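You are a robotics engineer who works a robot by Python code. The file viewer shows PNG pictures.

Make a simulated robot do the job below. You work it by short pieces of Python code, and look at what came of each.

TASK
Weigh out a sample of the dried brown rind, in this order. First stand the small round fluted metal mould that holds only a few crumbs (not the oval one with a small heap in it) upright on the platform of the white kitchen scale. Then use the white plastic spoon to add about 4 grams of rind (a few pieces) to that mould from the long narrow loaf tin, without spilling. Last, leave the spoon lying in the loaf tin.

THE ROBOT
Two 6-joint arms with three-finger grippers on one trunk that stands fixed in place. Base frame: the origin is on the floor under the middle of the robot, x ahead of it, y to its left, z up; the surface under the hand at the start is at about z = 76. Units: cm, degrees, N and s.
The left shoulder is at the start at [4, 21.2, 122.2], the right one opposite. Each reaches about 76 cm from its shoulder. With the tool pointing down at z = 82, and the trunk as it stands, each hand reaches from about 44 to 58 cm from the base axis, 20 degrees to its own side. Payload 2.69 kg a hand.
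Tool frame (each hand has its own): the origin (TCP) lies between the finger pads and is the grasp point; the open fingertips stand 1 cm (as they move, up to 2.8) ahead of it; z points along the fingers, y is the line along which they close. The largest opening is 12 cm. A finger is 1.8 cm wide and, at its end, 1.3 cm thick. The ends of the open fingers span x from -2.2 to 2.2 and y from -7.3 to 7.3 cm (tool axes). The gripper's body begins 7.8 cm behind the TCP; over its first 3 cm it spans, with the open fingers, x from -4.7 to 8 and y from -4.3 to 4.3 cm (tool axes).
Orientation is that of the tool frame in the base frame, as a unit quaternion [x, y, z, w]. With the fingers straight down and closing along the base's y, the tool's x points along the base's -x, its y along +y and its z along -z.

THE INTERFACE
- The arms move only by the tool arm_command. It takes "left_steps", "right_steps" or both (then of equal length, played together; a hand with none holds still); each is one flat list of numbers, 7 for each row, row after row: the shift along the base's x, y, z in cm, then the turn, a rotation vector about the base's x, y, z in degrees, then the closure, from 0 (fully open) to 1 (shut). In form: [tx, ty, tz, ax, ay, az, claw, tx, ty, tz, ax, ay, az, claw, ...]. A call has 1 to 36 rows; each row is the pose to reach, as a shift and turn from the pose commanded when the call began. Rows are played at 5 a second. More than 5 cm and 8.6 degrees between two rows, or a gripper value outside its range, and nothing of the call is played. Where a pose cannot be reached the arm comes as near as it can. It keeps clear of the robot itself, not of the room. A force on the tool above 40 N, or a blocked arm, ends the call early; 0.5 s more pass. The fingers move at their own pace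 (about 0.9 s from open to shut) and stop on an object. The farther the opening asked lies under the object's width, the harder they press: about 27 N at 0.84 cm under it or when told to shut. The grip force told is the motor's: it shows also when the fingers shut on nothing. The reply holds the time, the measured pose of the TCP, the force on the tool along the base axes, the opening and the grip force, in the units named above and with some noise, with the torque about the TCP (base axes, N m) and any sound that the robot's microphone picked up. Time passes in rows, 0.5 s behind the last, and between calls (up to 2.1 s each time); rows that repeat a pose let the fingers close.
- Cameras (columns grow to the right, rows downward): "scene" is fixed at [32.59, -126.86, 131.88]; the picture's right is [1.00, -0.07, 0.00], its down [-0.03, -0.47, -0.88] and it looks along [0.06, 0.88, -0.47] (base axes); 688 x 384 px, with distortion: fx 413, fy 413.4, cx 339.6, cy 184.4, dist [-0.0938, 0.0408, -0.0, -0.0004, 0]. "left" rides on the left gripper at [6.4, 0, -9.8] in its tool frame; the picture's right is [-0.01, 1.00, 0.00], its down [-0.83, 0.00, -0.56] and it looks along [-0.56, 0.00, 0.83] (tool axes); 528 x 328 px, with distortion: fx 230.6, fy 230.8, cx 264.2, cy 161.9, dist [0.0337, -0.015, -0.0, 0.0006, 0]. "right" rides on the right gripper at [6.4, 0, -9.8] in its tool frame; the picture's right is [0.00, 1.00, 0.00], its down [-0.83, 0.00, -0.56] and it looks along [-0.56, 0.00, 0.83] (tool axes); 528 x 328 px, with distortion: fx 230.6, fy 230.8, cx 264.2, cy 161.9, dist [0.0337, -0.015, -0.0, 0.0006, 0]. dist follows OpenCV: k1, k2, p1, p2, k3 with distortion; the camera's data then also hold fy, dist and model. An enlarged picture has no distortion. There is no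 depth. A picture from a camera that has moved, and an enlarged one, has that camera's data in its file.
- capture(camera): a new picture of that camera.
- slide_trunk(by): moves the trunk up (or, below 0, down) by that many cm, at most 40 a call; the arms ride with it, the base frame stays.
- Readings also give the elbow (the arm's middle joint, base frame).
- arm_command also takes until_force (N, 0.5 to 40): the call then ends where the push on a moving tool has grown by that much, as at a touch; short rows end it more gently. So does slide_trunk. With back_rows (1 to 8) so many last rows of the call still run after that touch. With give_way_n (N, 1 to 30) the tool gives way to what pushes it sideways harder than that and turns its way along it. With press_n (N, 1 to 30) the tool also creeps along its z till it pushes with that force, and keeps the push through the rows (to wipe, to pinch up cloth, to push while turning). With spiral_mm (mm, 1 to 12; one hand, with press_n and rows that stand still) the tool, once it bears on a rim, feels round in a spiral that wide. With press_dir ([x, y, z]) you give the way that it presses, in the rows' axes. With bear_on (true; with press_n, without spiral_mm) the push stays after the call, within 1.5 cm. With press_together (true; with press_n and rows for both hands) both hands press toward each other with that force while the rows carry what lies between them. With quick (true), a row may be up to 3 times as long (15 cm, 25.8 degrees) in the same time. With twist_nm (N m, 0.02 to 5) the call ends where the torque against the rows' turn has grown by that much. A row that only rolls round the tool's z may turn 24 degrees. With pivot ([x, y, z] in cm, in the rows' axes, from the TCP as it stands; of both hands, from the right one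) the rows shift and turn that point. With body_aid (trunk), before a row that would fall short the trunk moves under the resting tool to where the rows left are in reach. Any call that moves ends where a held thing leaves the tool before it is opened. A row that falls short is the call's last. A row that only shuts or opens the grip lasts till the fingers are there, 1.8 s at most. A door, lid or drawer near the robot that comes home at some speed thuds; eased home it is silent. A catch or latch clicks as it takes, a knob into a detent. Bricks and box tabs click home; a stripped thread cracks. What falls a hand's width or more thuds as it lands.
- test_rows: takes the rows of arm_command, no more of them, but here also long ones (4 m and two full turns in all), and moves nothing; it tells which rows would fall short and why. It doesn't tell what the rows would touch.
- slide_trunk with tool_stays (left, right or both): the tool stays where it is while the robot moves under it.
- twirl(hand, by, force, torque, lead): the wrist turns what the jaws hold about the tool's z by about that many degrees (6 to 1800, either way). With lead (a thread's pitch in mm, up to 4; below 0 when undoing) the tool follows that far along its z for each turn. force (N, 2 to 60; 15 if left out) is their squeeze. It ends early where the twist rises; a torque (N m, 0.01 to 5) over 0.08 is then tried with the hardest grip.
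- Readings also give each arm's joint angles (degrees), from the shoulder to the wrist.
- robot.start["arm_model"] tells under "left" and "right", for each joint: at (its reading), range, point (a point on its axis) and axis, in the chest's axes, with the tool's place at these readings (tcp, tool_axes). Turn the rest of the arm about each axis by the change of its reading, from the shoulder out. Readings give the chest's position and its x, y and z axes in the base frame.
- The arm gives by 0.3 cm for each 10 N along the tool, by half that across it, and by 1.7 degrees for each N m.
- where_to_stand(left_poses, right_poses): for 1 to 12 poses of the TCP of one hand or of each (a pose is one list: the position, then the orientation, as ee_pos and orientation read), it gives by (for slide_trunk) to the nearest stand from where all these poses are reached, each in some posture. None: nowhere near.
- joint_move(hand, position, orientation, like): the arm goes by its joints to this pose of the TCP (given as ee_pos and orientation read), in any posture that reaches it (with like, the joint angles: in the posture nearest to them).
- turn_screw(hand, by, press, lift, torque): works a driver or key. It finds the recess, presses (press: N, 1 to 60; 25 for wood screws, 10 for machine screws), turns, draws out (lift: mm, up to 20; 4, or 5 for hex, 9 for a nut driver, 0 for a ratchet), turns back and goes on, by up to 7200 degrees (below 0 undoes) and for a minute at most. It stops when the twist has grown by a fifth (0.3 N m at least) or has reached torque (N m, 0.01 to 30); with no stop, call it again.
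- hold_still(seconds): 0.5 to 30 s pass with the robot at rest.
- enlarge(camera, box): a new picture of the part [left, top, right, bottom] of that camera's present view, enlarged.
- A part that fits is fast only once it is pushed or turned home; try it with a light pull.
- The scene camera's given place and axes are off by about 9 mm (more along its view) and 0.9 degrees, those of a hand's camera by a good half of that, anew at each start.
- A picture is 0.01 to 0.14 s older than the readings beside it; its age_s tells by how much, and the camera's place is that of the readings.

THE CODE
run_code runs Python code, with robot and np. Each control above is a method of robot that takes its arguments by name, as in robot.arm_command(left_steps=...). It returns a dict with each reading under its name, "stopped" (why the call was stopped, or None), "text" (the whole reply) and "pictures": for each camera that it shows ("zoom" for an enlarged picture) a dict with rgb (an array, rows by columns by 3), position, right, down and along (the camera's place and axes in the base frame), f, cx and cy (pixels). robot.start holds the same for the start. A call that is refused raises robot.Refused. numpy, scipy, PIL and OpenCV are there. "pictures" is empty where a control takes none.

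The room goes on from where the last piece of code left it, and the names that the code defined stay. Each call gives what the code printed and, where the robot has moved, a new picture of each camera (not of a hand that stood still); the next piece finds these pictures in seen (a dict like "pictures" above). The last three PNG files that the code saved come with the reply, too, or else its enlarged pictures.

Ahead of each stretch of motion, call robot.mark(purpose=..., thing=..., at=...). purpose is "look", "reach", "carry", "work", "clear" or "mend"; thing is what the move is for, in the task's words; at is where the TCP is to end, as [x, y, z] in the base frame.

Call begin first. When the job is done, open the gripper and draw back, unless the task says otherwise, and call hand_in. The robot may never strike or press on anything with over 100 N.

Request:
begin()

```text
The code runs in /workdir/runs/start0.
time: 0.0
left_ee_pos: [55.31, 21.2, 100.47]
left_orientation: [0.0, 1.0, 0.0, 0.0]
left_contact_force: [0.3, -0.4, -0.8]
left_torque: [0.01, -0.06, 0.01]
left_opening: 12.01
left_gripper_force: 0.1
left_joint angles: [70.3, 0.0, 0.0, 44.8, 0.0, -115.2, 0.0]
left_elbow: [32.52, 21.09, 115.0]
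right_ee_pos: [20.53, -71.2, 100.17]
right_orientation: [0.0, 1.0, 0.0, 0.0]
right_contact_force: [-0.4, 0.3, -0.7]
right_torque: [-0.01, 0.0, -0.02]
right_opening: 11.98
right_gripper_force: 0.0
right_joint angles: [-37.9, 101.5, 0.0, 32.2, 128.0, -78.7, -57.7]
right_elbow: [9.53, -49.86, 125.31]
trunk travel left (down, up): [-35.0, 14.8]
chest position: [-0.0, 0.06, 122.2]
chest axes: [[1.0, 0.0002, -0.0002], [-0.0002, 1.0, 0.0002], [0.0002, -0.0002, 1.0]]
at 0 s; pictures: scene, right, left
```

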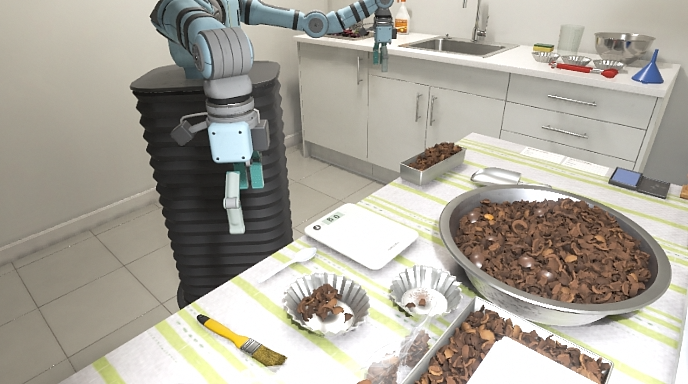

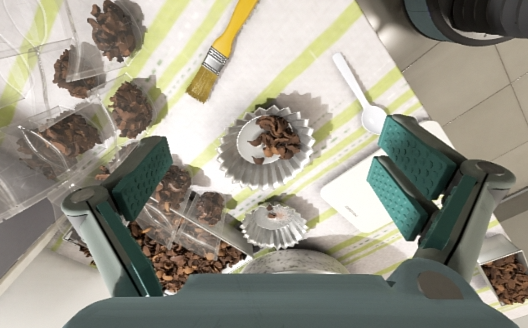

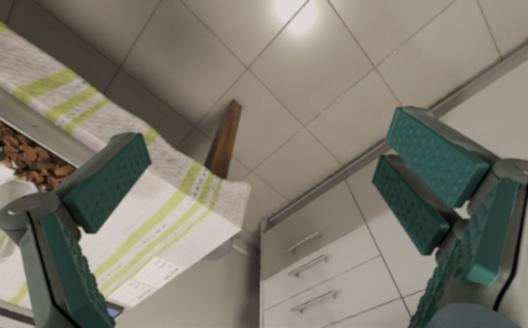

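```python
from PIL import Image
import cv2
print(robot.start.keys())
for k,v in robot.start['pictures'].items():
    print(k,{a:(b if a!='rgb' else b.shape) for a,b in v.items()})
print(robot.start['arm_model'])
P0=robot.start['pictures']
def save(p,name,s=1):
    im=Image.fromarray(p['rgb'] if isinstance(p,dict) else p)
    if s!=1: im=im.resize((int(im.width*s),int(im.height*s)),Image.LANCZOS)
    im.save(name)
z1=robot.enlarge(camera='scene',box=[240,180,480,350])
print(z1['text'])
z2=robot.enlarge(camera='scene',box=[380,120,540,210])
z3=robot.enlarge(camera='right',box=[200,30,528,328])
for z in (z1,z2,z3): print({a:(b if a!='rgb' else b.shape) for a,b in z['pictures']['zoom'].items()})
```

```text
dict_keys(['stopped', 'text', 'time', 'left_ee_pos', 'left_orientation', 'left_contact_force', 'left_torque', 'left_opening', 'left_gripper_force', 'left_joint angles', 'left_elbow', 'right_ee_pos', 'right_orientation', 'right_contact_force', 'right_torque', 'right_opening', 'right_gripper_force', 'right_joint angles', 'right_elbow', 'trunk travel left (down, up)', 'chest position', 'chest axes', 'pictures', 'arm_model'])
scene {'position': array([  32.59, -126.86,  131.88]), 'right': array([ 0.9979, -0.0653,  0.    ]), 'down': array([-0.0307, -0.4689, -0.8827]), 'along': array([ 0.0576,  0.8808, -0.4699]), 'f': 413.0, 'cx': 339.6, 'cy': 184.4, 'fy': 413.4, 'dist': array([-0.0938,  0.0408, -0.    , -0.0004,  0.    ]), 'model': 'radial', 'age_s': 0.045, 'rgb': (384, 688, 3)}
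right {'position': array([ 14.16, -71.34, 109.88]), 'right': array([-0.004 ,  1.    , -0.0015]), 'down': array([0.8313, 0.0041, 0.5559]), 'along': array([ 0.5559,  0.0011, -0.8313]), 'f': 230.6, 'cx': 264.2, 'cy': 161.9, 'fy': 230.8, 'dist': array([ 0.0337, -0.015 , -0.    ,  0.0006,  0.    ]), 'model': 'radial', 'age_s': 0.039, 'rgb': (328, 528, 3)}
left {'position': array([ 48.87,  21.21, 110.42]), 'right': array([ 4.3e-03,  1.0e+00, -5.0e-04]), 'down': array([ 0.8329, -0.0033,  0.5534]), 'along': array([ 0.5534, -0.0029, -0.8329]), 'f': 230.6, 'cx': 264.2, 'cy': 161.9, 'fy': 230.8, 'dist': array([ 0.0337, -0.015 , -0.    ,  0.0006,  0.    ]), 'model': 'radial', 'age_s': 0.052, 'rgb': (328, 528, 3)}
{'left': {'at': [70.31, -0.01, 0.0, 44.77, -0.03, -115.17, -0.05], 'range': [[-66.0, 170.0], [-23.0, 147.0], [0.0, 0.0], [2.0, 144.0], [-164.0, 164.0], [-115.0, 115.0], [-172.0, 172.0]], 'point': [[3.98, 14.77, 0.01], [3.98, 21.24, 0.01], [12.26, 21.23, -2.96], [32.51, 21.23, -7.25], [40.61, 21.23, -6.52], [55.32, 21.23, 0.37], [55.31, 21.23, -5.13]], 'axis': [[0.0, -1.0, 0.0002], [0.3367, 0.0002, 0.9416], [0.0, 0.0, 0.0], [-0.0001, -1.0, 0.0003], [-0.9056, 0.0, -0.4242], [0.0001, -1.0, -0.0002], [0.0012, -0.0002, 1.0]], 'slides': [False, False, False, False, False, False, False], 'tcp': [55.29, 21.23, -21.67], 'tool_axes': [[-1.0, 0.0007, 0.0012], [0.0007, 1.0, 0.0002], [-0.0012, 0.0002, -1.0]]}, 'right': {'at': [-37.91, 101.46, 0.0, 32.2, 127.97, -78.73, -57.73], 'range': [[-66.0, 170.0], [-23.0, 147.0], [0.0, 0.0], [2.0, 144.0], [-164.0, 164.0], [-115.0, 115.0], [-172.0, 172.0]], 'point': [[3.98, -14.71, 0.01], [3.98, -21.18, 0.02], [5.05, -29.8, 1.4], [9.74, -49.9, 2.92], [12.08, -57.69, 3.1], [20.58, -71.16, -0.06], [20.59, -71.17, -5.56]], 'axis': [[0.0, -1.0, 0.0002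], [-0.789, 0.0001, 0.6143], [0.0, 0.0, 0.0], [0.6021, 0.1989, 0.7733], [0.5238, -0.8294, -0.1945], [-0.8455, -0.534, 0.0001], [0.0005, -0.0008, -1.0]], 'slides': [False, False, False, False, False, False, False], 'tcp': [20.59, -71.18, -22.1], 'tool_axes': [[-1.0, 0.0, -0.0005], [0.0, 1.0, -0.0008], [0.0005, -0.0008, -1.0]]}}
2.20 times; it has an f, cx and cy of its own
{'position': array([  32.59, -126.86,  131.88]), 'right': array([ 0.9979, -0.0653,  0.    ]), 'down': array([-0.0307, -0.4689, -0.8827]), 'along': array([ 0.0576,  0.8808, -0.4699]), 'f': 907.8, 'cx': 297.2, 'cy': 9.6, 'age_s': 0.045, 'rgb': (382, 688, 3)}
{'position': array([  32.59, -126.86,  131.88]), 'right': array([ 0.9979, -0.0653,  0.    ]), 'down': array([-0.0307, -0.4689, -0.8827]), 'along': array([ 0.0576,  0.8808, -0.4699]), 'f': 1716.5, 'cx': -166.4, 'cy': 273.3, 'age_s': 0.045, 'rgb': (382, 688, 3)}
{'position': array([ 14.16, -71.34, 109.88]), 'right': array([-0.004 ,  1.    , -0.0015]), 'down': array([0.8313, 0.0041, 0.5559]), 'along': array([ 0.5559,  0.0011, -0.8313]), 'f': 257.6, 'cx': 229.6, 'cy': 145.5, 'age_s': 0.039, 'rgb': (328, 528, 3)}
at 0 s; pictures: 002_zoom.png, 003_zoom.png, 004_zoom.png
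```

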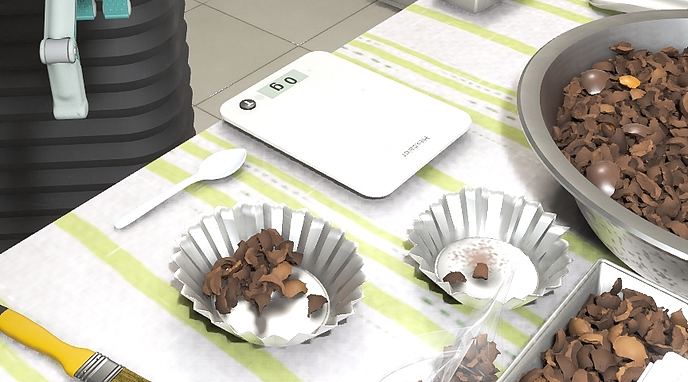

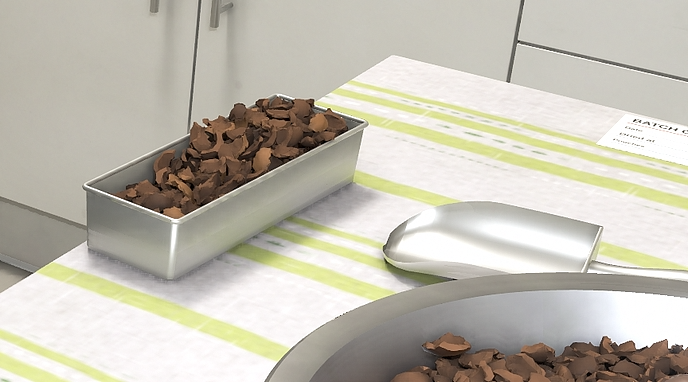

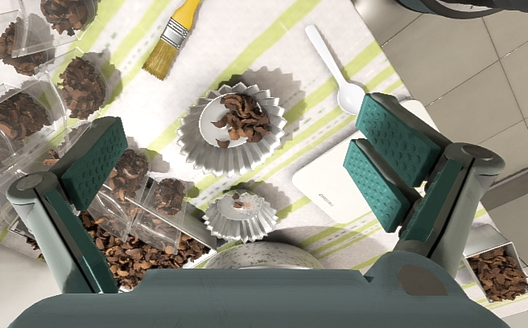

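```python
from scipy.spatial.transform import Rotation as R
def ray(p,u,v):
    fx=p['f']; fy=p.get('fy',fx)
    if 'dist' in p and p['dist'] is not None:
        K=np.array([[fx,0,p['cx']],[0,fy,p['cy']],[0,0,1]],float)
        x,y=cv2.undistortPoints(np.array([[[u,v]]],float),K,np.array(p['dist'],float))[0,0]
    else:
        x=(u-p['cx'])/fx; y=(v-p['cy'])/fy
    d=np.array(p['right'])*x+np.array(p['down'])*y+np.array(p['along'])
    return np.array(p['position'],float),d/np.linalg.norm(d)
def onz(p,u,v,z):
    o,d=ray(p,u,v); return o+d*(z-o[2])/d[2]
def proj(p,X):
    X=np.atleast_2d(np.array(X,float))-np.array(p['position'])
    c=np.stack([X@np.array(p['right']),X@np.array(p['down']),X@np.array(p['along'])],1)
    fx=p['f']; fy=p.get('fy',fx)
    K=np.array([[fx,0,p['cx']],[0,fy,p['cy']],[0,0,1]],float)
    d=np.array(p['dist'],float) if 'dist' in p else np.zeros(5)
    uv,_=cv2.projectPoints(c,np.zeros(3),np.zeros(3),K,d)
    return uv[:,0,:]
def tri(*obs):
    A=np.zeros((3,3));b=np.zeros(3);rs=[]
    for p,u,v in obs:
        o,d=ray(p,u,v);M=np.eye(3)-np.outer(d,d);A+=M;b+=M@o;rs.append((M,o))
    X=np.linalg.solve(A,b)
    return X,[float(np.linalg.norm(M@(X-o))) for M,o in rs]
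def Z(cam,box):
    return robot.enlarge(camera=cam,box=box)['pictures']['zoom']
np.set_printoptions(precision=2,suppress=True)
sp_s=Z('scene',[235,235,335,295])
sp_r=Z('right',[305,45,415,140])
mo_r=Z('right',[230,190,320,255])
```

```text
at 0 s; pictures: 005_zoom.png, 006_zoom.png, 007_zoom.png
```

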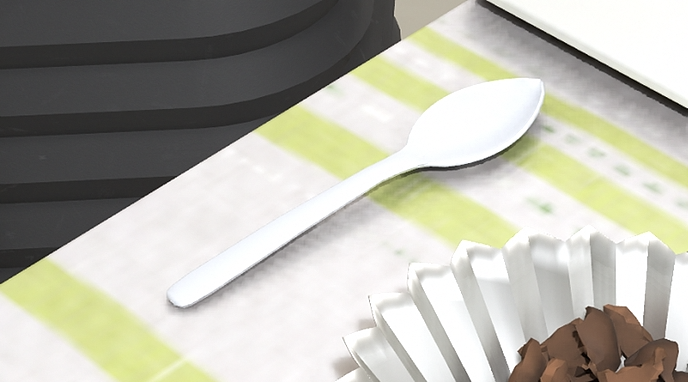

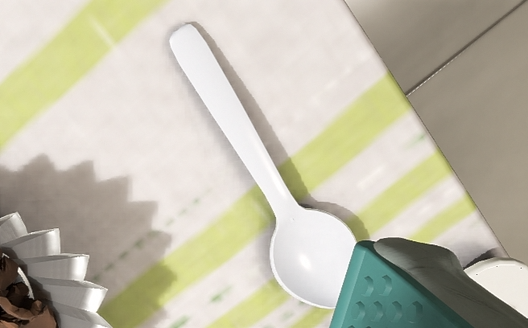

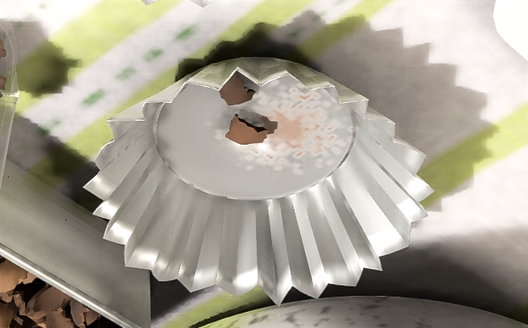

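```python
mo_s=Z('scene',[370,258,480,325])
sc_s=Z('scene',[295,195,425,275])
tin_r=Z('right',[440,230,528,328])
```

```text
at 0 s; pictures: 008_zoom.png, 009_zoom.png, 010_zoom.png
```

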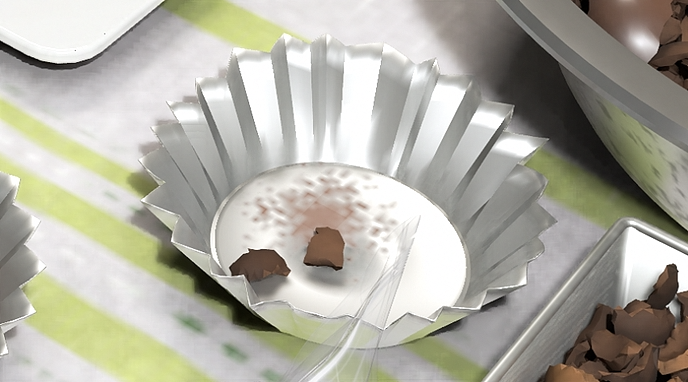

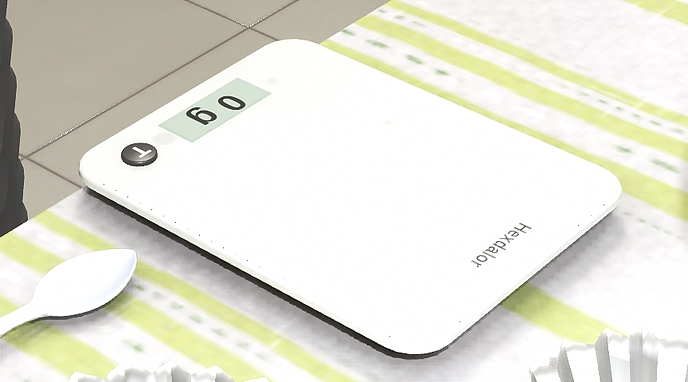

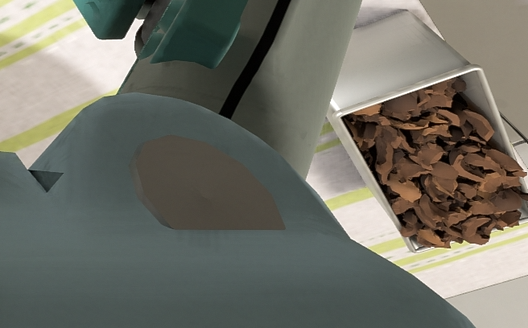

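```python
tin_s=z2['pictures']['zoom']
print('spoon end',tri((sp_s,173,299),(sp_r,177,30)))
print('spoon neck',tri((sp_s,408,158),(sp_r,287,212)))
print('crumb1',tri((mo_s,325,250),(mo_r,250,129)))
print('crumb2',tri((mo_s,260,265),(mo_r,238,92)))
print('floor ctr',tri((mo_s,340,248),(mo_r,256,130)))
print('tin corner near-left top',tri((tin_s,84,187),(tin_r,480,67)))
print('tin corner near-right top',tri((tin_s,176,221),(tin_r,330,115)))
for n,(u,v) in dict(end=(173,299),neck=(408,158),tip=(541,82)).items(): print(n,onz(sp_s,u,v,76.5),onz(sp_s,u,v,77))
for n,(u,v) in dict(end=(177,30),neck=(287,212),tip=(340,305)).items(): print(n,onz(sp_r,u,v,76.5),onz(sp_r,u,v,77))
for n,(u,v) in dict(a=(68,170),b=(292,32),c=(634,188),d=(420,365),T=(139,153),disp=(215,110)).items(): print('scale',n,onz(sc_s,u,v,77.5),onz(sc_s,u,v,78))
for n,(u,v) in dict(a=(84,187),b=(176,221),c=(368,123),d=(278,95)).items(): print('tin top',n,onz(tin_s,u,v,81),onz(tin_s,u,v,82))
for n,(u,v) in dict(a=(88,250),b=(172,281),c=(355,180)).items(): print('tin bot',n,onz(tin_s,u,v,76))
```

```text
spoon end (array([ 19.84, -61.52,  74.85]), [0.2857642333293554, 0.2857642333293503])
spoon neck (array([ 27.27, -55.33,  75.2 ]), [0.32573043823596515, 0.32573043823597])
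crumb1 (array([ 52.13, -69.35,  74.59]), [0.3014615487649535, 0.30146154876496917])
crumb2 (array([ 49.74, -69.94,  74.7 ]), [0.23979440814735933, 0.2397944081473636])
floor ctr (array([ 52.73, -69.02,  74.22]), [0.4014773511364167, 0.4014773511363988])
tin corner near-left top (array([ 58.08, -15.34,  78.47]), [0.3455817646764673, 0.3455817646764747])
tin corner near-right top (array([ 62.93, -22.85,  79.02]), [0.5635806552153219, 0.5635806552153287])
end [ 20.44 -63.23  76.5 ] [ 20.55 -63.8   77.  ]
neck [ 27.63 -56.64  76.5 ] [ 27.67 -57.28  77.  ]
tip [ 32.2  -52.68  76.5 ] [ 32.2  -53.35  77.  ]
end [ 19.32 -62.11  76.5 ] [ 19.24 -62.25  77.  ]
neck [ 26.49 -56.14  76.5 ] [ 26.3  -56.36  77.  ]
tip [ 30.92 -52.59  76.5 ] [ 30.67 -52.87  77.  ]
scale a [ 29.09 -47.19  77.5 ] [ 29.12 -47.93  78.  ]
scale b [ 41.15 -34.66  77.5 ] [ 41.07 -35.51  78.  ]
scale c [ 56.3 -50.5  77.5] [ 56.09 -51.2   78.  ]
scale d [ 44.16 -62.7   77.5 ] [ 44.05 -63.29  78.  ]
scale T [ 32.57 -45.94  77.5 ] [ 32.57 -46.68  78.  ]
scale disp [ 36.53 -42.26  77.5 ] [ 36.49 -43.04  78.  ]
tin top a [ 57.07 -19.86  81.  ] [ 56.59 -21.96  82.  ]
tin top b [ 62.17 -25.55  81.  ] [ 61.59 -27.54  82.  ]
tin top c [ 80.67 -10.03  81.  ] [ 79.72 -12.32  82.  ]
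tin top d [75.52 -4.09 81.  ] [74.68 -6.5  82.  ]
tin bot a [ 57.72 -19.78  76.  ]
tin bot b [ 62.57 -24.76  76.  ]
tin bot c [80.59 -9.46 76.  ]
at 0 s; pictures: none, as the robot has not moved
```

```python
gr_s=Z('scene',[190,140,300,240])
gl_s=Z('scene',[350,20,420,80])
tin_l=Z('left',[0,90,260,328])
```

```text
at 0 s; pictures: 011_zoom.png, 012_zoom.png, 013_zoom.png
```

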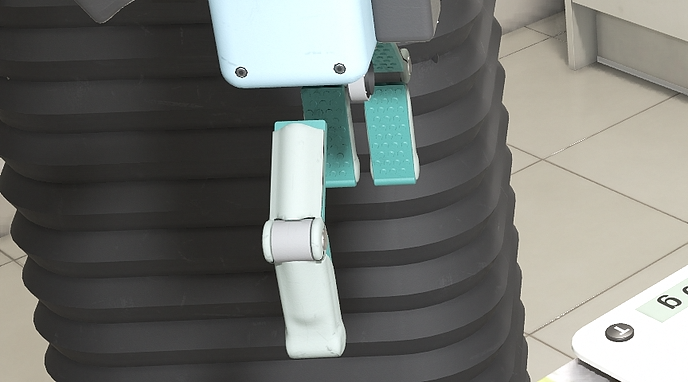

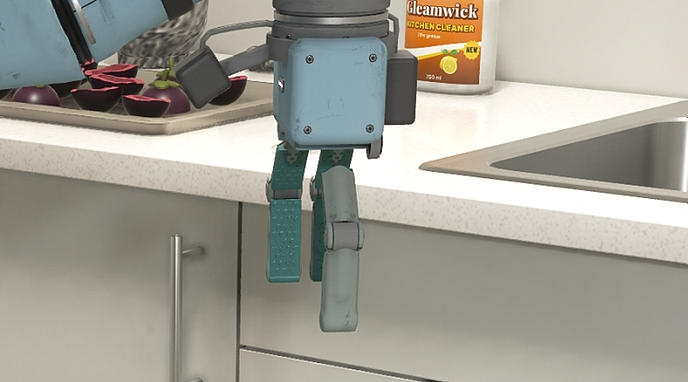

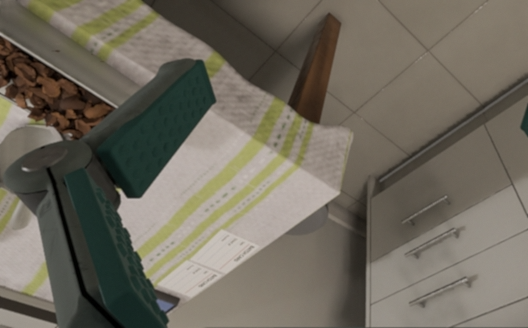

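```python
from scipy.optimize import least_squares
known=[(gr_s,(374,184),(20.93,-65.2,99.17)),(gr_s,(416,183),(22.73,-65.2,99.17)),(gr_s,(356,186),(20.13,-65.2,99.17)),(gr_s,(315,357),(20.53,-78.4,99.27)),
(gl_s,(270,282),(53.11,27.2,99.47)),(gl_s,(300,282),(54.91,27.2,99.47)),(gl_s,(339,331),(55.31,14.0,99.5))]
for p,uv,X in known: print(uv,proj(p,X)[0],p['f'])
def corr(p,c):
    q=dict(p); Rm=np.stack([p['right'],p['down'],p['along']],1)
    R2=Rm@R.from_rotvec(np.radians(c[3:6])).as_matrix()
    q['position']=np.array(p['position'])+Rm@c[:3]; q['right'],q['down'],q['along']=R2.T
    return q
tracks={
'sp_end':[('s',sp_s,173,297),('r',sp_r,177,30)],
'sp_neck':[('s',sp_s,408,158),('r',sp_r,287,212)],
'cr1':[('s',mo_s,325,250),('r',mo_r,250,129)],
'cr2':[('s',mo_s,260,265),('r',mo_r,238,90)],
'tinA':[('s',tin_s,84,187),('r',tin_r,480,67)],
'tinB':[('s',tin_s,176,221),('r',tin_r,330,115)],
'corner':[('s',tin_s,392,56),('l',tin_l,341,192)],
}
def BA(tracks,known,verbose=True):
    names=list(tracks)
    X0=np.array([tri(*[o[1:] for o in tracks[n]])[0] for n in names])
    def res(x):
        C={'s':x[:6],'r':x[6:12],'l':x[12:18]}; X=x[18:].reshape(-1,3); r=[]
        r+=list(x[:6]/np.array([.5,.5,.8,.55,.55,.55]))+list(x[6:12]/.3)+list(x[12:18]/.3)
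        for p,uv,P in known:
            d=np.linalg.norm(np.array(P)-p['position'])
            r+=list((proj(corr(p,C['s']),P)[0]-uv)/p['f']*d/0.15)
        for n,P in zip(names,X):
            for k,p,u,v in tracks[n]:
                d=np.linalg.norm(P-p['position'])
                r+=list((proj(corr(p,C[k]),P)[0]-(u,v))/p['f']*d/0.12)
        return np.array(r)
    s=least_squares(res,np.r_[np.zeros(18),X0.ravel()],loss='soft_l1')
    x=s.x
    if verbose:
        print('cost',s.cost,'s',x[:6],'r',x[6:12],'l',x[12:18])
        for n,P in zip(names,x[18:].reshape(-1,3)): print(n,P)
        print(np.round(s.fun[18:],1))
    return {'s':x[:6],'r':x[6:12],'l':x[12:18]},dict(zip(names,x[18:].reshape(-1,3)))
C,PT=BA(tracks,known)
```

```text
(374, 184) [350.94 176.8 ] 1559.6
(416, 183) [392.01 175.54] 1559.6
(356, 186) [332.65 177.36] 1559.6
(315, 357) [291.3  344.63] 1559.6
(270, 282) [234.18 288.45] 2534.7
(300, 282) [263.98 288.03] 2534.7
(339, 331) [303.52 337.94] 2534.7
cost 5.8650381776703036 s [-0.13 -0.4   0.78 -0.15 -0.84  0.4 ] r [-0.06 -0.22 -0.58 -0.03  0.19  0.03] l [ 0.    0.05 -0.01 -0.05  0.   -0.  ]
sp_end [ 18.92 -61.84  76.03]
sp_neck [ 26.15 -55.86  76.41]
cr1 [ 50.55 -69.44  75.63]
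cr2 [ 48.21 -70.    75.67]
tinA [ 55.5  -17.88  80.1 ]
tinB [ 60.35 -24.88  80.32]
corner [89.9  16.06 75.67]
[-0.   0.1 -0.3 -0.  -0.2 -0.3 -0.  -0.2 -0.2  0.1 -0.2 -0.3  0.4  0.2
  0.3 -0.1 -0.1 -0.3  0.  -0.  -0.  -0.1  0.  -0.  -0.  -0.   0.1 -0.1
 -0.1 -0.2  0.  -0.5 -0.1 -0.2 -0.1  2.5  0.3  0.5 -0.   0.   0.   0.1]
at 0 s; pictures: none, as the robot has not moved
```

```python
ms=corr(mo_s,C['s']); mr=corr(mo_r,C['r'])
tips_s=[(140,158),(151,126),(167,102),(196,78),(233,48),(285,34),(328,34),(386,43),(436,58),(478,80),(514,105),(549,138),(556,222),(543,253),(527,284),(142,199),(172,240)]
tips_r=[(84,186),(92,212),(103,238),(126,267),(160,281),(198,291),(240,297),(278,305),(314,299),(349,283),(382,270),(410,246),(427,213),(433,190),(424,152),(95,162)]
fl_s=[(214,232),(230,196),(270,171),(320,162),(380,174),(430,203),(462,243),(467,275),(220,265)]
fl_r=[(155,127),(170,165),(210,191),(260,199),(310,188),(345,160),(355,128),(345,103),(162,105)]
def fitc(obs,x0):
    def res(x):
        return np.array([np.linalg.norm(onz(p,u,v,x[2])[:2]-x[:2])-x[3] for p,l in obs for u,v in l])
    s=least_squares(res,x0,loss='soft_l1',f_scale=.15); return s.x,s.fun
print(fitc([(ms,tips_s),(mr,tips_r)],[51,-69,79.5,6]))
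print(fitc([(ms,fl_s),(mr,fl_r)],[51,-69,76,4]))
def ortho(p,z,x0,x1,y0,y1,s=12):
    xs=np.arange(x0,x1,1/s); ys=np.arange(y1,y0,-1/s)
    X,Y=np.meshgrid(xs,ys); uv=proj(p,np.c_[X.ravel(),Y.ravel(),np.full(X.size,z)]).astype(np.float32)
    im=cv2.remap(p['rgb'],uv[:,0].reshape(X.shape),uv[:,1].reshape(X.shape),cv2.INTER_CUBIC)
    st=5 if s<25 else 2
    for x in range(int(np.ceil(x0/st))*st,int(x1),st):
        for y in range(int(np.ceil(y0/st))*st,int(y1),st):
            cv2.drawMarker(im,(int((x-x0)*s),int((y1-y)*s)),(255,0,0),cv2.MARKER_CROSS,5)
        cv2.putText(im,str(x),(int((x-x0)*s)-8,12),0,.4,(0,0,255))
    for y in range(int(np.ceil(y0/st))*st,int(y1),st): cv2.putText(im,str(y),(0,int((y1-y)*s)+4),0,.4,(0,0,255))
    return im
save(ortho(corr(P0['scene'],C['s']),75.6,10,95,-90,5,9),'o1.png')
ss=corr(sc_s,C['s']); ts=corr(tin_s,C['s'])
for n,(u,v) in dict(a=(68,170),b=(292,32),c=(634,188),d=(420,360),T=(139,153),disp=(215,110)).items(): print('scale',n,onz(ss,u,v,77.5))
for n,(u,v) in dict(a=(84,187),b=(176,221),c=(368,123),d=(278,95)).items(): print('tin top',n,onz(ts,u,v,80.3),onz(ts,u,v,80.8))
for n,(u,v) in dict(a=(88,250),b=(172,281),c=(355,180)).items(): print('tin bot',n,onz(ts,u,v,75.6))
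sc_r=Z('right',[305,110,465,250]); save(sc_r,'sc_r.png',1.5)
tin_s2=Z('scene',[395,135,475,190]); save(tin_s2,'tin2.png',1.5)
```

```text
(array([ 51.14, -69.06,  78.81,   6.9 ]), array([ 0.01, -0.18, -0.28, -0.4 ,  0.08,  0.25,  0.19,  0.13,  0.17,
        0.12,  0.19,  0.37, -0.12, -0.15,  0.1 ,  0.23,  0.11,  0.2 ,
       -0.02, -0.  ,  0.14, -0.21, -0.46, -0.54,  0.03,  0.  , -0.29,
       -0.03, -0.02, -0.12, -0.07, -0.11, -0.  ]))
(array([ 51.1 , -69.18,  75.35,   4.23]), array([-0.  ,  0.02,  0.01,  0.08,  0.02, -0.02,  0.05,  0.05, -0.03,
        0.05, -0.06, -0.1 , -0.04,  0.02,  0.02, -0.01, -0.13,  0.06]))
scale a [ 27.54 -46.57  77.5 ]
scale b [ 39.43 -34.25  77.5 ]
scale c [ 54.59 -50.11  77.5 ]
scale d [ 42.74 -61.79  77.5 ]
scale T [ 31.01 -45.36  77.5 ]
scale disp [ 34.92 -41.75  77.5 ]
tin top a [ 55.38 -18.44  80.3 ] [ 55.15 -19.48  80.8 ]
tin top b [ 60.52 -24.21  80.3 ] [ 60.25 -25.2   80.8 ]
tin top c [78.67 -9.09 80.3 ] [ 78.22 -10.22  80.8 ]
tin top d [73.53 -3.07 80.3 ] [73.13 -4.27 80.8 ]
tin bot a [ 55.83 -18.98  75.6 ]
tin bot b [ 60.68 -24.    75.6 ]
tin bot c [78.28 -9.12 75.6 ]
at 0 s; pictures: o1.png, sc_r.png, tin2.png
```

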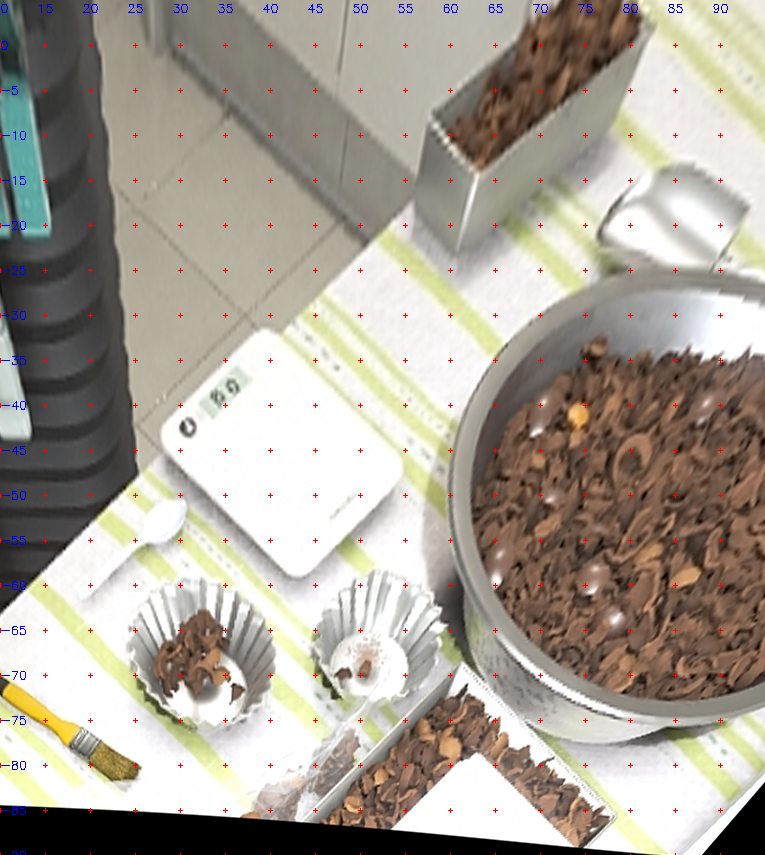

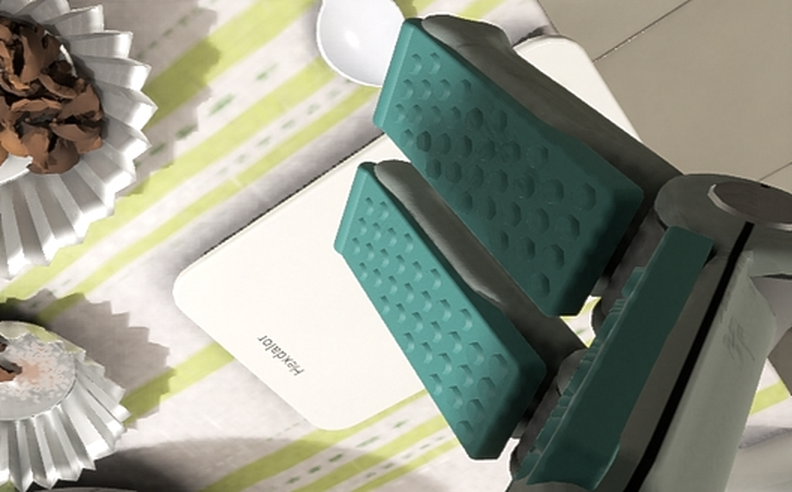

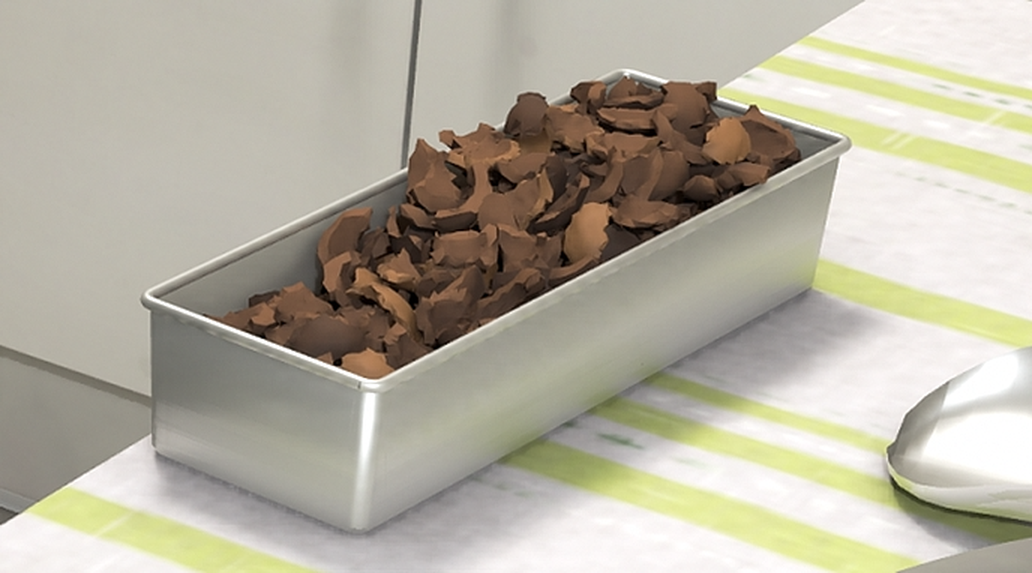

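```python
AM=robot.start['arm_model']['right']
q_at=np.array(AM['at']); lim=np.array(AM['range'],float); JP=np.array(AM['point']); JA=np.array(AM['axis'])
act=[0,1,3,4,5,6]
def fk(q,chest=122.2,pts=False):
    Rm=np.eye(3);t=np.zeros(3);ps=[]
    for i in act:
        ps.append(Rm@JP[i]+t+[0,0,chest])
        Ri=R.from_rotvec(JA[i]/np.linalg.norm(JA[i])*np.radians(q[i]-q_at[i])).as_matrix()
        t=t+Rm@(JP[i]-Ri@JP[i]); Rm=Rm@Ri
    p=Rm@np.array(AM['tcp'])+t+[0,0,chest]; M=Rm@np.array(AM['tool_axes']).T
    return (p,M,ps) if pts else (p,M)
def ik(p,M,chest,q0):
    def full(x):
        q=np.zeros(7);q[act]=x;return q
    def res(x):
        a,B=fk(full(x),chest); return np.r_[a-p,np.degrees(R.from_matrix(B@M.T).as_rotvec())*.4]
    x0=np.clip(np.array(q0,float)[act],lim[act,0]+.01,lim[act,1]-.01)
    s=least_squares(res,x0,bounds=(lim[act,0],lim[act,1]),max_nfev=60)
    return full(s.x),np.linalg.norm(s.fun)
rng=np.random.default_rng(0)
def ikall(p,M,chest,n=14):
    out=[]
    for k in range(n):
        q0=rng.uniform(lim[:,0],lim[:,1]+1e-9)
        q,e=ik(np.array(p,float),M,chest,q0)
        if e<.1 and not any(np.abs(q-o).max()<2 for o in out): out.append(q)
    return out
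def hd(a): return np.array([np.cos(np.radians(a)),np.sin(np.radians(a)),0])
UP=np.array([0,0,1.])
def Mwall(az,tilt,sgn):
    # az: from mould centre to the gripped wall ; sgn=+1: double fingers outside
    o=hd(az); t=np.radians(tilt); z=-o*np.sin(t)-UP*np.cos(t); y=sgn*(o*np.cos(t)-UP*np.sin(t)); return np.stack([np.cross(y,z),y,z],1)
def Msp(h,tilt,sgn):
    # sgn=+1: camera (tool x) toward the bowl ; -1: toward the handle end
    f=hd(h); t=np.radians(tilt); z=f*np.sin(t)-UP*np.cos(t); x=sgn*(f*np.cos(t)+UP*np.sin(t)); return np.stack([x,np.cross(z,x),z],1)
mc=np.array([51.1,-69.1,0])
for az in (125,140,155):
  for sgn in (1,-1):
    for ch in (110,104):
        M=Mwall(az,31,sgn); p=mc+hd(az)*6.9+UP*79.4
        print(az,sgn,ch,[np.round(q[act]) for q in ikall(p,M,ch,8)])
```

```text
125 1 110 [array([ 42.,  45.,  49.,  17., -72., -62.]), array([  43.,   45.,   49., -163.,   72.,  118.])]
125 1 104 [array([ 47.,  47.,  56.,  18., -83., -63.]), array([-64., 133.,  56., 130., -28., -44.]), array([  47.,   47.,   56., -162.,   82.,  117.])]
125 -1 110 [array([ 42.,  45.,  50.,  17., -72., 118.]), array([  42.,   45.,   49., -163.,   72.,  -62.])]
125 -1 104 [array([-64., 133.,  56., -50.,  28., -44.]), array([  47.,   47.,   56., -162.,   82.,  -63.]), array([ 47.,  47.,  56.,  18., -83., 118.])]
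140 1 110 [array([ 37.,  51.,  51.,  33., -68., -79.]), array([  37.,   51.,   51., -147.,   68.,  101.])]
140 1 104 [array([ 41.,  54.,  57.,  34., -78., -78.]), array([-60., 126.,  57., -39.,  24., 105.]), array([-60., 126.,  57., 141., -24., -75.])]
140 -1 110 [array([ 37.,  51.,  51.,  33., -68., 101.]), array([  37.,   51.,   51., -147.,   68.,  -79.])]
140 -1 104 [array([ 41.,  54.,  57.,  34., -78., 102.]), array([-60., 126.,  57., 141., -24., 105.]), array([-60., 126.,  57., -39.,  24., -75.])]
155 1 110 [array([  39.,   55.,   41.,   47.,  -64., -105.]), array([  40.,   55.,   40., -133.,   64.,   75.])]
155 1 104 [array([  42.,   58.,   48.,   46.,  -74., -101.]), array([  42.,   58.,   48., -134.,   74.,   79.]), array([-63., 122.,  48., -10.,  30.,  62.])]
155 -1 110 [array([ 39.,  55.,  41.,  47., -64.,  75.]), array([  40.,   55.,   40., -133.,   64., -105.])]
155 -1 104 [array([ -63.,  122.,   48.,  -10.,   30., -118.]), array([  42.,   58.,   48., -134.,   74., -101.]), array([ 42.,  58.,  48.,  46., -74.,  79.])]
at 0 s; pictures: none, as the robot has not moved
```

```python
def quat(M): return R.from_matrix(M).as_quat()
def pose(p,M): return [float(a) for a in list(p)+list(quat(M))]
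t0=np.array([57.8,-21.6,0]); f40=hd(40)
keys={'mould':(mc+hd(140)*6.9+UP*79.4,Mwall(140,31,1)),
'place':(np.array([42.5,-50,0])+hd(140)*6.9+UP*81.6,Mwall(140,31,1)),
'spoon':(np.array([22,-59.5,78.3]),Msp(40,15,-1)),
'tinlevel':(t0-f40*3+UP*87,Msp(40,15,-1)),
'tinpitch':(t0-f40*4+UP*85,Msp(40,-3,-1)),
'dump':(np.array([42.5,-50,0])-f40*4+UP*89,Msp(40,-30,-1)),
}
for ch in (114,110,106):
    for k,(p,M) in keys.items():
        print(ch,k,[np.round(q[act]).astype(int).tolist() for q in ikall(p,M,ch,10)])
print(robot.where_to_stand(right_poses=[pose(*v) for v in keys.values()])['text'])
def interp(pa,Ma,pb,Mb,n):
    rv=R.from_matrix(Mb@Ma.T).as_rotvec()
    return [(pa+(pb-pa)*t,R.from_rotvec(rv*t).as_matrix()@Ma) for t in np.arange(1,n+1)/n]
q=np.array(robot.start['right_joint angles'])
M0=R.from_quat(robot.start['right_orientation']).as_matrix()
for p,M in interp(np.array([20.5,-71.2,88]),M0,keys['mould'][0]-keys['mould'][1][:,2]*8,keys['mould'][1],10):
    q,e=ik(p,M,110,q); print(np.round(q[act]),round(e,2))
```

```text
114 mould [[37, 48, 43, 32, -60, -82]]
114 place [[-3, 55, 117, 29, -87, -30], [-54, 125, 117, -149, 41, -137], [-3, 55, 117, -151, 87, 150]]
114 spoon []
114 tinlevel [[54, 8, 65, 16, -108, -40], [54, 8, 65, -164, 108, 140]]
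114 tinpitch [[65, 3, 38, -1, -105, -43]]
114 dump []
110 mould [[37, 51, 51, -147, 68, 101]]
110 place [[-42, 118, 121, -138, 47, -154], [-1, 62, 121, 36, -90, -26], [-1, 62, 121, -144, 91, 154], [-42, 118, 121, 42, -47, 26]]
110 spoon []
110 tinlevel [[58, 8, 67, 17, -113, -38], [58, 8, 67, -163, 113, 141]]
110 tinpitch [[68, 3, 41, -1, -112, -43]]
110 dump []
106 mould [[39, 53, 56, 34, -75, -78], [39, 53, 56, -146, 75, 102]]
106 place [[3, 68, 124, 44, -93, -23], [-29, 112, 124, 52, -55, 12], [3, 68, 124, -136, 94, 157], [-29, 112, 124, -128, 55, -168]]
106 spoon []
106 tinlevel []
106 tinpitch []
106 dump []
by: None
[-15.  95.  45. 103. -80. -50.] 0.0
[ -1.  90.  52.  88. -83. -48.] 0.15
[ -2.  90.  58.  87. -80. -46.] 0.25
[ -3.  90.  63.  85. -76. -45.] 0.19
[ -1.  88.  68.  80. -75. -45.] 0.0
[  9.  81.  72.  68. -80. -47.] 0.0
[ 14.  76.  74.  61. -81. -51.] 0.0
[ 18.  72.  76.  55. -82. -54.] 0.0
[ 21.  68.  76.  50. -81. -59.] 0.0
[ 24.  64.  77.  45. -80. -63.] 0.0
at 0 s; pictures: scene
```

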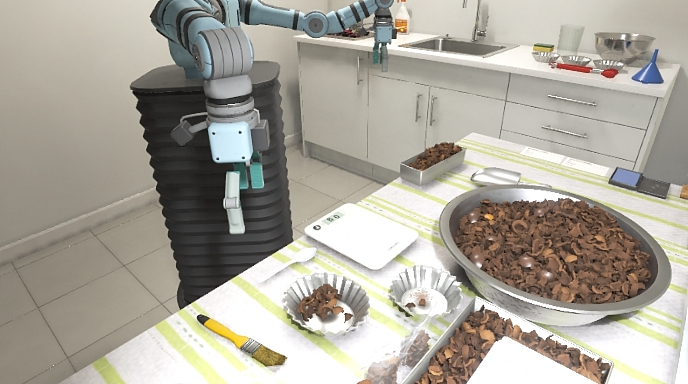

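```python
seeds=[[40,50,0,50,30,-70,-70],[0,60,0,100,50,-85,-30],[60,5,0,50,0,-105,-40],[-30,105,0,60,120,-70,-80],[-10,75,0,70,90,-90,-80]]
def iks(p,M,ch):
    out=[]
    for s in seeds:
        q,e=ik(np.array(p,float),M,ch,s)
        if e<.1 and not any(np.abs(q-o).max()<3 for o in out): out.append(q)
    return [np.round(q[act]).astype(int).tolist() for q in out]
keys['spoon0']=(np.array([22,-59.5,78.3]),Msp(40,0,-1))
keys['dump2']=(np.array([42.5,-50,0])-hd(0)*4+UP*89,Msp(0,-30,-1))
keys['over']=(np.array([42.5,-50,0])-hd(0)*9+UP*86,Msp(0,15,-1))
keys['over40']=(np.array([42.5,-50,0])-hd(40)*9+UP*86,Msp(40,15,-1))
for ch in (116,120,124,130):
    for k,(p,M) in keys.items(): print(ch,k,iks(p,M,ch))
```

```text
116 mould [[38, 46, 38, 32, -56, -84]]
116 place [[-4, 51, 115, 26, -85, -32], [-60, 129, 115, 25, -40, 52]]
116 spoon []
116 tinlevel [[52, 8, 64, 16, -105, -40]]
116 tinpitch [[65, 3, 34, -1, -101, -42]]
116 dump []
116 spoon0 []
116 dump2 []
116 over []
116 over40 [[17, 67, 66, 75, -90, -62], [-53, 113, 66, 154, -47, -82]]
120 mould []
120 place [[-5, 45, 109, 20, -79, -36]]
120 spoon [[-32, 77, 61, 114, -53, -85]]
120 tinlevel [[49, 8, 60, 16, -98, -42]]
120 tinpitch [[66, 2, 21, -1, -90, -42]]
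120 dump [[53, 30, 43, -11, -112, -69]]
120 spoon0 [[-24, 74, 71, 83, -63, -61]]
120 dump2 []
120 over [[-21, 84, 97, 78, -55, 9], [-35, 96, 97, 88, -40, 11]]
120 over40 [[17, 62, 61, 72, -86, -65]]
124 mould []
124 place [[-6, 39, 102, 16, -73, -40]]
124 spoon [[-15, 65, 51, 97, -61, -88]]
124 tinlevel [[47, 8, 53, 16, -90, -44]]
124 tinpitch []
124 dump [[54, 28, 32, -11, -102, -67]]
124 spoon0 [[-12, 63, 62, 71, -67, -67]]
124 dump2 []
124 over [[-12, 68, 93, 67, -64, 3], [-58, 112, 93, 103, -16, 9]]
124 over40 [[18, 57, 55, 67, -83, -70]]
130 mould []
130 place [[-4, 32, 89, 10, -62, -44]]
130 spoon [[15, 52, 12, 79, -63, -113]]
130 tinlevel [[49, 7, 37, 16, -75, -47]]
130 tinpitch []
130 dump []
130 spoon0 [[3, 51, 42, 60, -64, -80]]
130 dump2 []
130 over [[-6, 55, 83, 58, -65, -7]]
130 over40 [[25, 50, 37, 60, -76, -82]]
at 0 s; pictures: none, as the robot has not moved
```

```python
S={}
def upd(r,show=True):
    S['r']=r; S['p']=np.array(r['right_ee_pos']); S['M']=R.from_quat(r['right_orientation']).as_matrix(); S['q']=np.array(r['right_joint angles']); S['ch']=r['chest position'][2]
    if show: print('t',r['time'],'stop',r['stopped'],'p',S['p'],'z',S['M'][:,2],'F',r['right_contact_force'],'T',r['right_torque'],'open',r['right_opening'],'gf',r['right_gripper_force'],'q',S['q'],'ch',S['ch'])
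    return r
Mg=Mwall(140,30,1); pg=mc+hd(140)*7.05+UP*79.7
pre=pg-Mg[:,2]*8
robot.mark(purpose='reach',thing='small round fluted metal mould',at=[float(a) for a in pg])
r=upd(robot.slide_trunk(by=-6))
q,e=ik(pre,Mg,S['ch'],[24,60,0,70,40,-75,-63]); print(q,e)
r=upd(robot.joint_move(hand='right',position=pre.tolist(),orientation=quat(Mg).tolist(),like=q.tolist()))
print(r['text'])
S['cp']=pre.copy(); S['cM']=Mg.copy(); S['g']=0.
```

```text
t 1.3 stop None p [ 20.57 -71.2   94.21] z [ 0. -0. -1.] F [0.2, -0.1, 0.2] T [0.0, 0.02, 0.01] open 11.98 gf 0.0 q [-37.7 101.5   0.   32.1 127.8 -78.9 -57.8] ch 116.25
[ 20.65  58.66   0.    71.56  42.05 -72.99 -65.21] 4.3999120864433286e-13
t 3.3 stop None p [ 42.81 -61.95  86.56] z [ 0.38 -0.32 -0.87] F [-0.6, 0.0, -0.3] T [-0.02, -0.04, 0.0] open 11.98 gf 0.0 q [ 21.   58.4   0.   71.4  41.6 -73.2 -65.5] ch 116.29
time: 3.3
left_ee_pos: [55.3, 21.15, 94.5]
left_orientation: [0.0, 1.0, 0.001, 0.0]
left_contact_force: [0.2, 0.2, -0.6]
left_torque: [0.03, 0.02, 0.03]
left_opening: 12.01
left_gripper_force: 0.0
left_joint angles: [70.2, 0.0, 0.0, 44.9, -0.1, -115.2, -0.1]
left_elbow: [32.45, 21.2, 109.15]
right_ee_pos: [42.81, -61.95, 86.56]
right_orientation: [-0.409, 0.875, -0.235, 0.108]
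right_contact_force: [-0.6, 0.0, -0.3]
right_torque: [-0.02, -0.04, 0.0]
right_opening: 11.98
right_gripper_force: 0.0
right_joint angles: [21.0, 58.4, 0.0, 71.4, 41.6, -73.2, -65.5]
right_elbow: [12.28, -46.05, 103.03]
trunk travel left (down, up): [-29.0, 20.8]
chest position: [0.04, -0.13, 116.29]
chest axes: [[1.0, 0.0001, -0.0001], [-0.0001, 1.0, 0.0003], [0.0001, -0.0003, 1.0]]
at 3 s; pictures: scene, right, left
```

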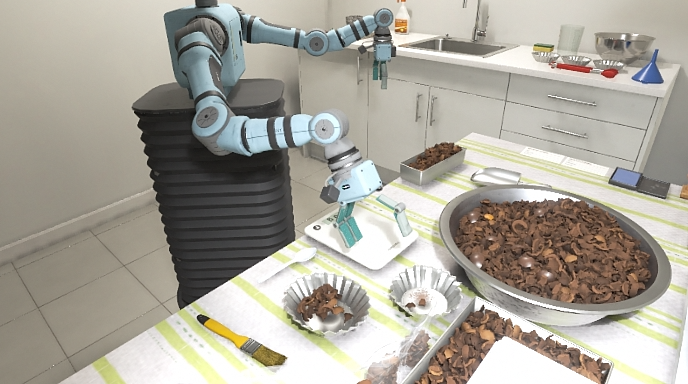

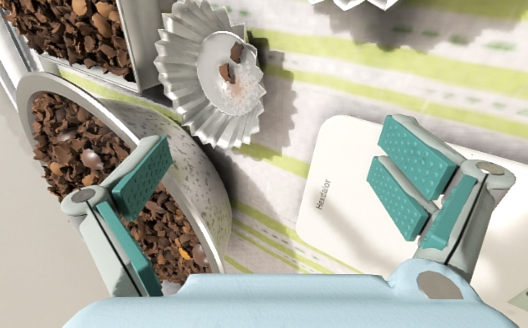

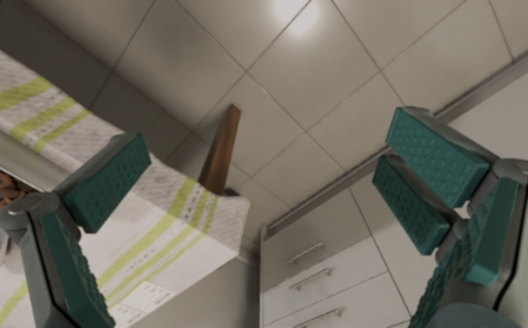

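```python
P1=dict(seen)
mo_r2=Z('right',[130,0,290,155]); save(mo_r2,'a.png',2)
sc_r2=Z('right',[280,100,400,260]); save(sc_r2,'b.png',2)
gr_s2=Z('scene',[320,190,430,260]); save(gr_s2,'c.png',1)
```

```text
at 3 s; pictures: a.png, b.png, c.png
```

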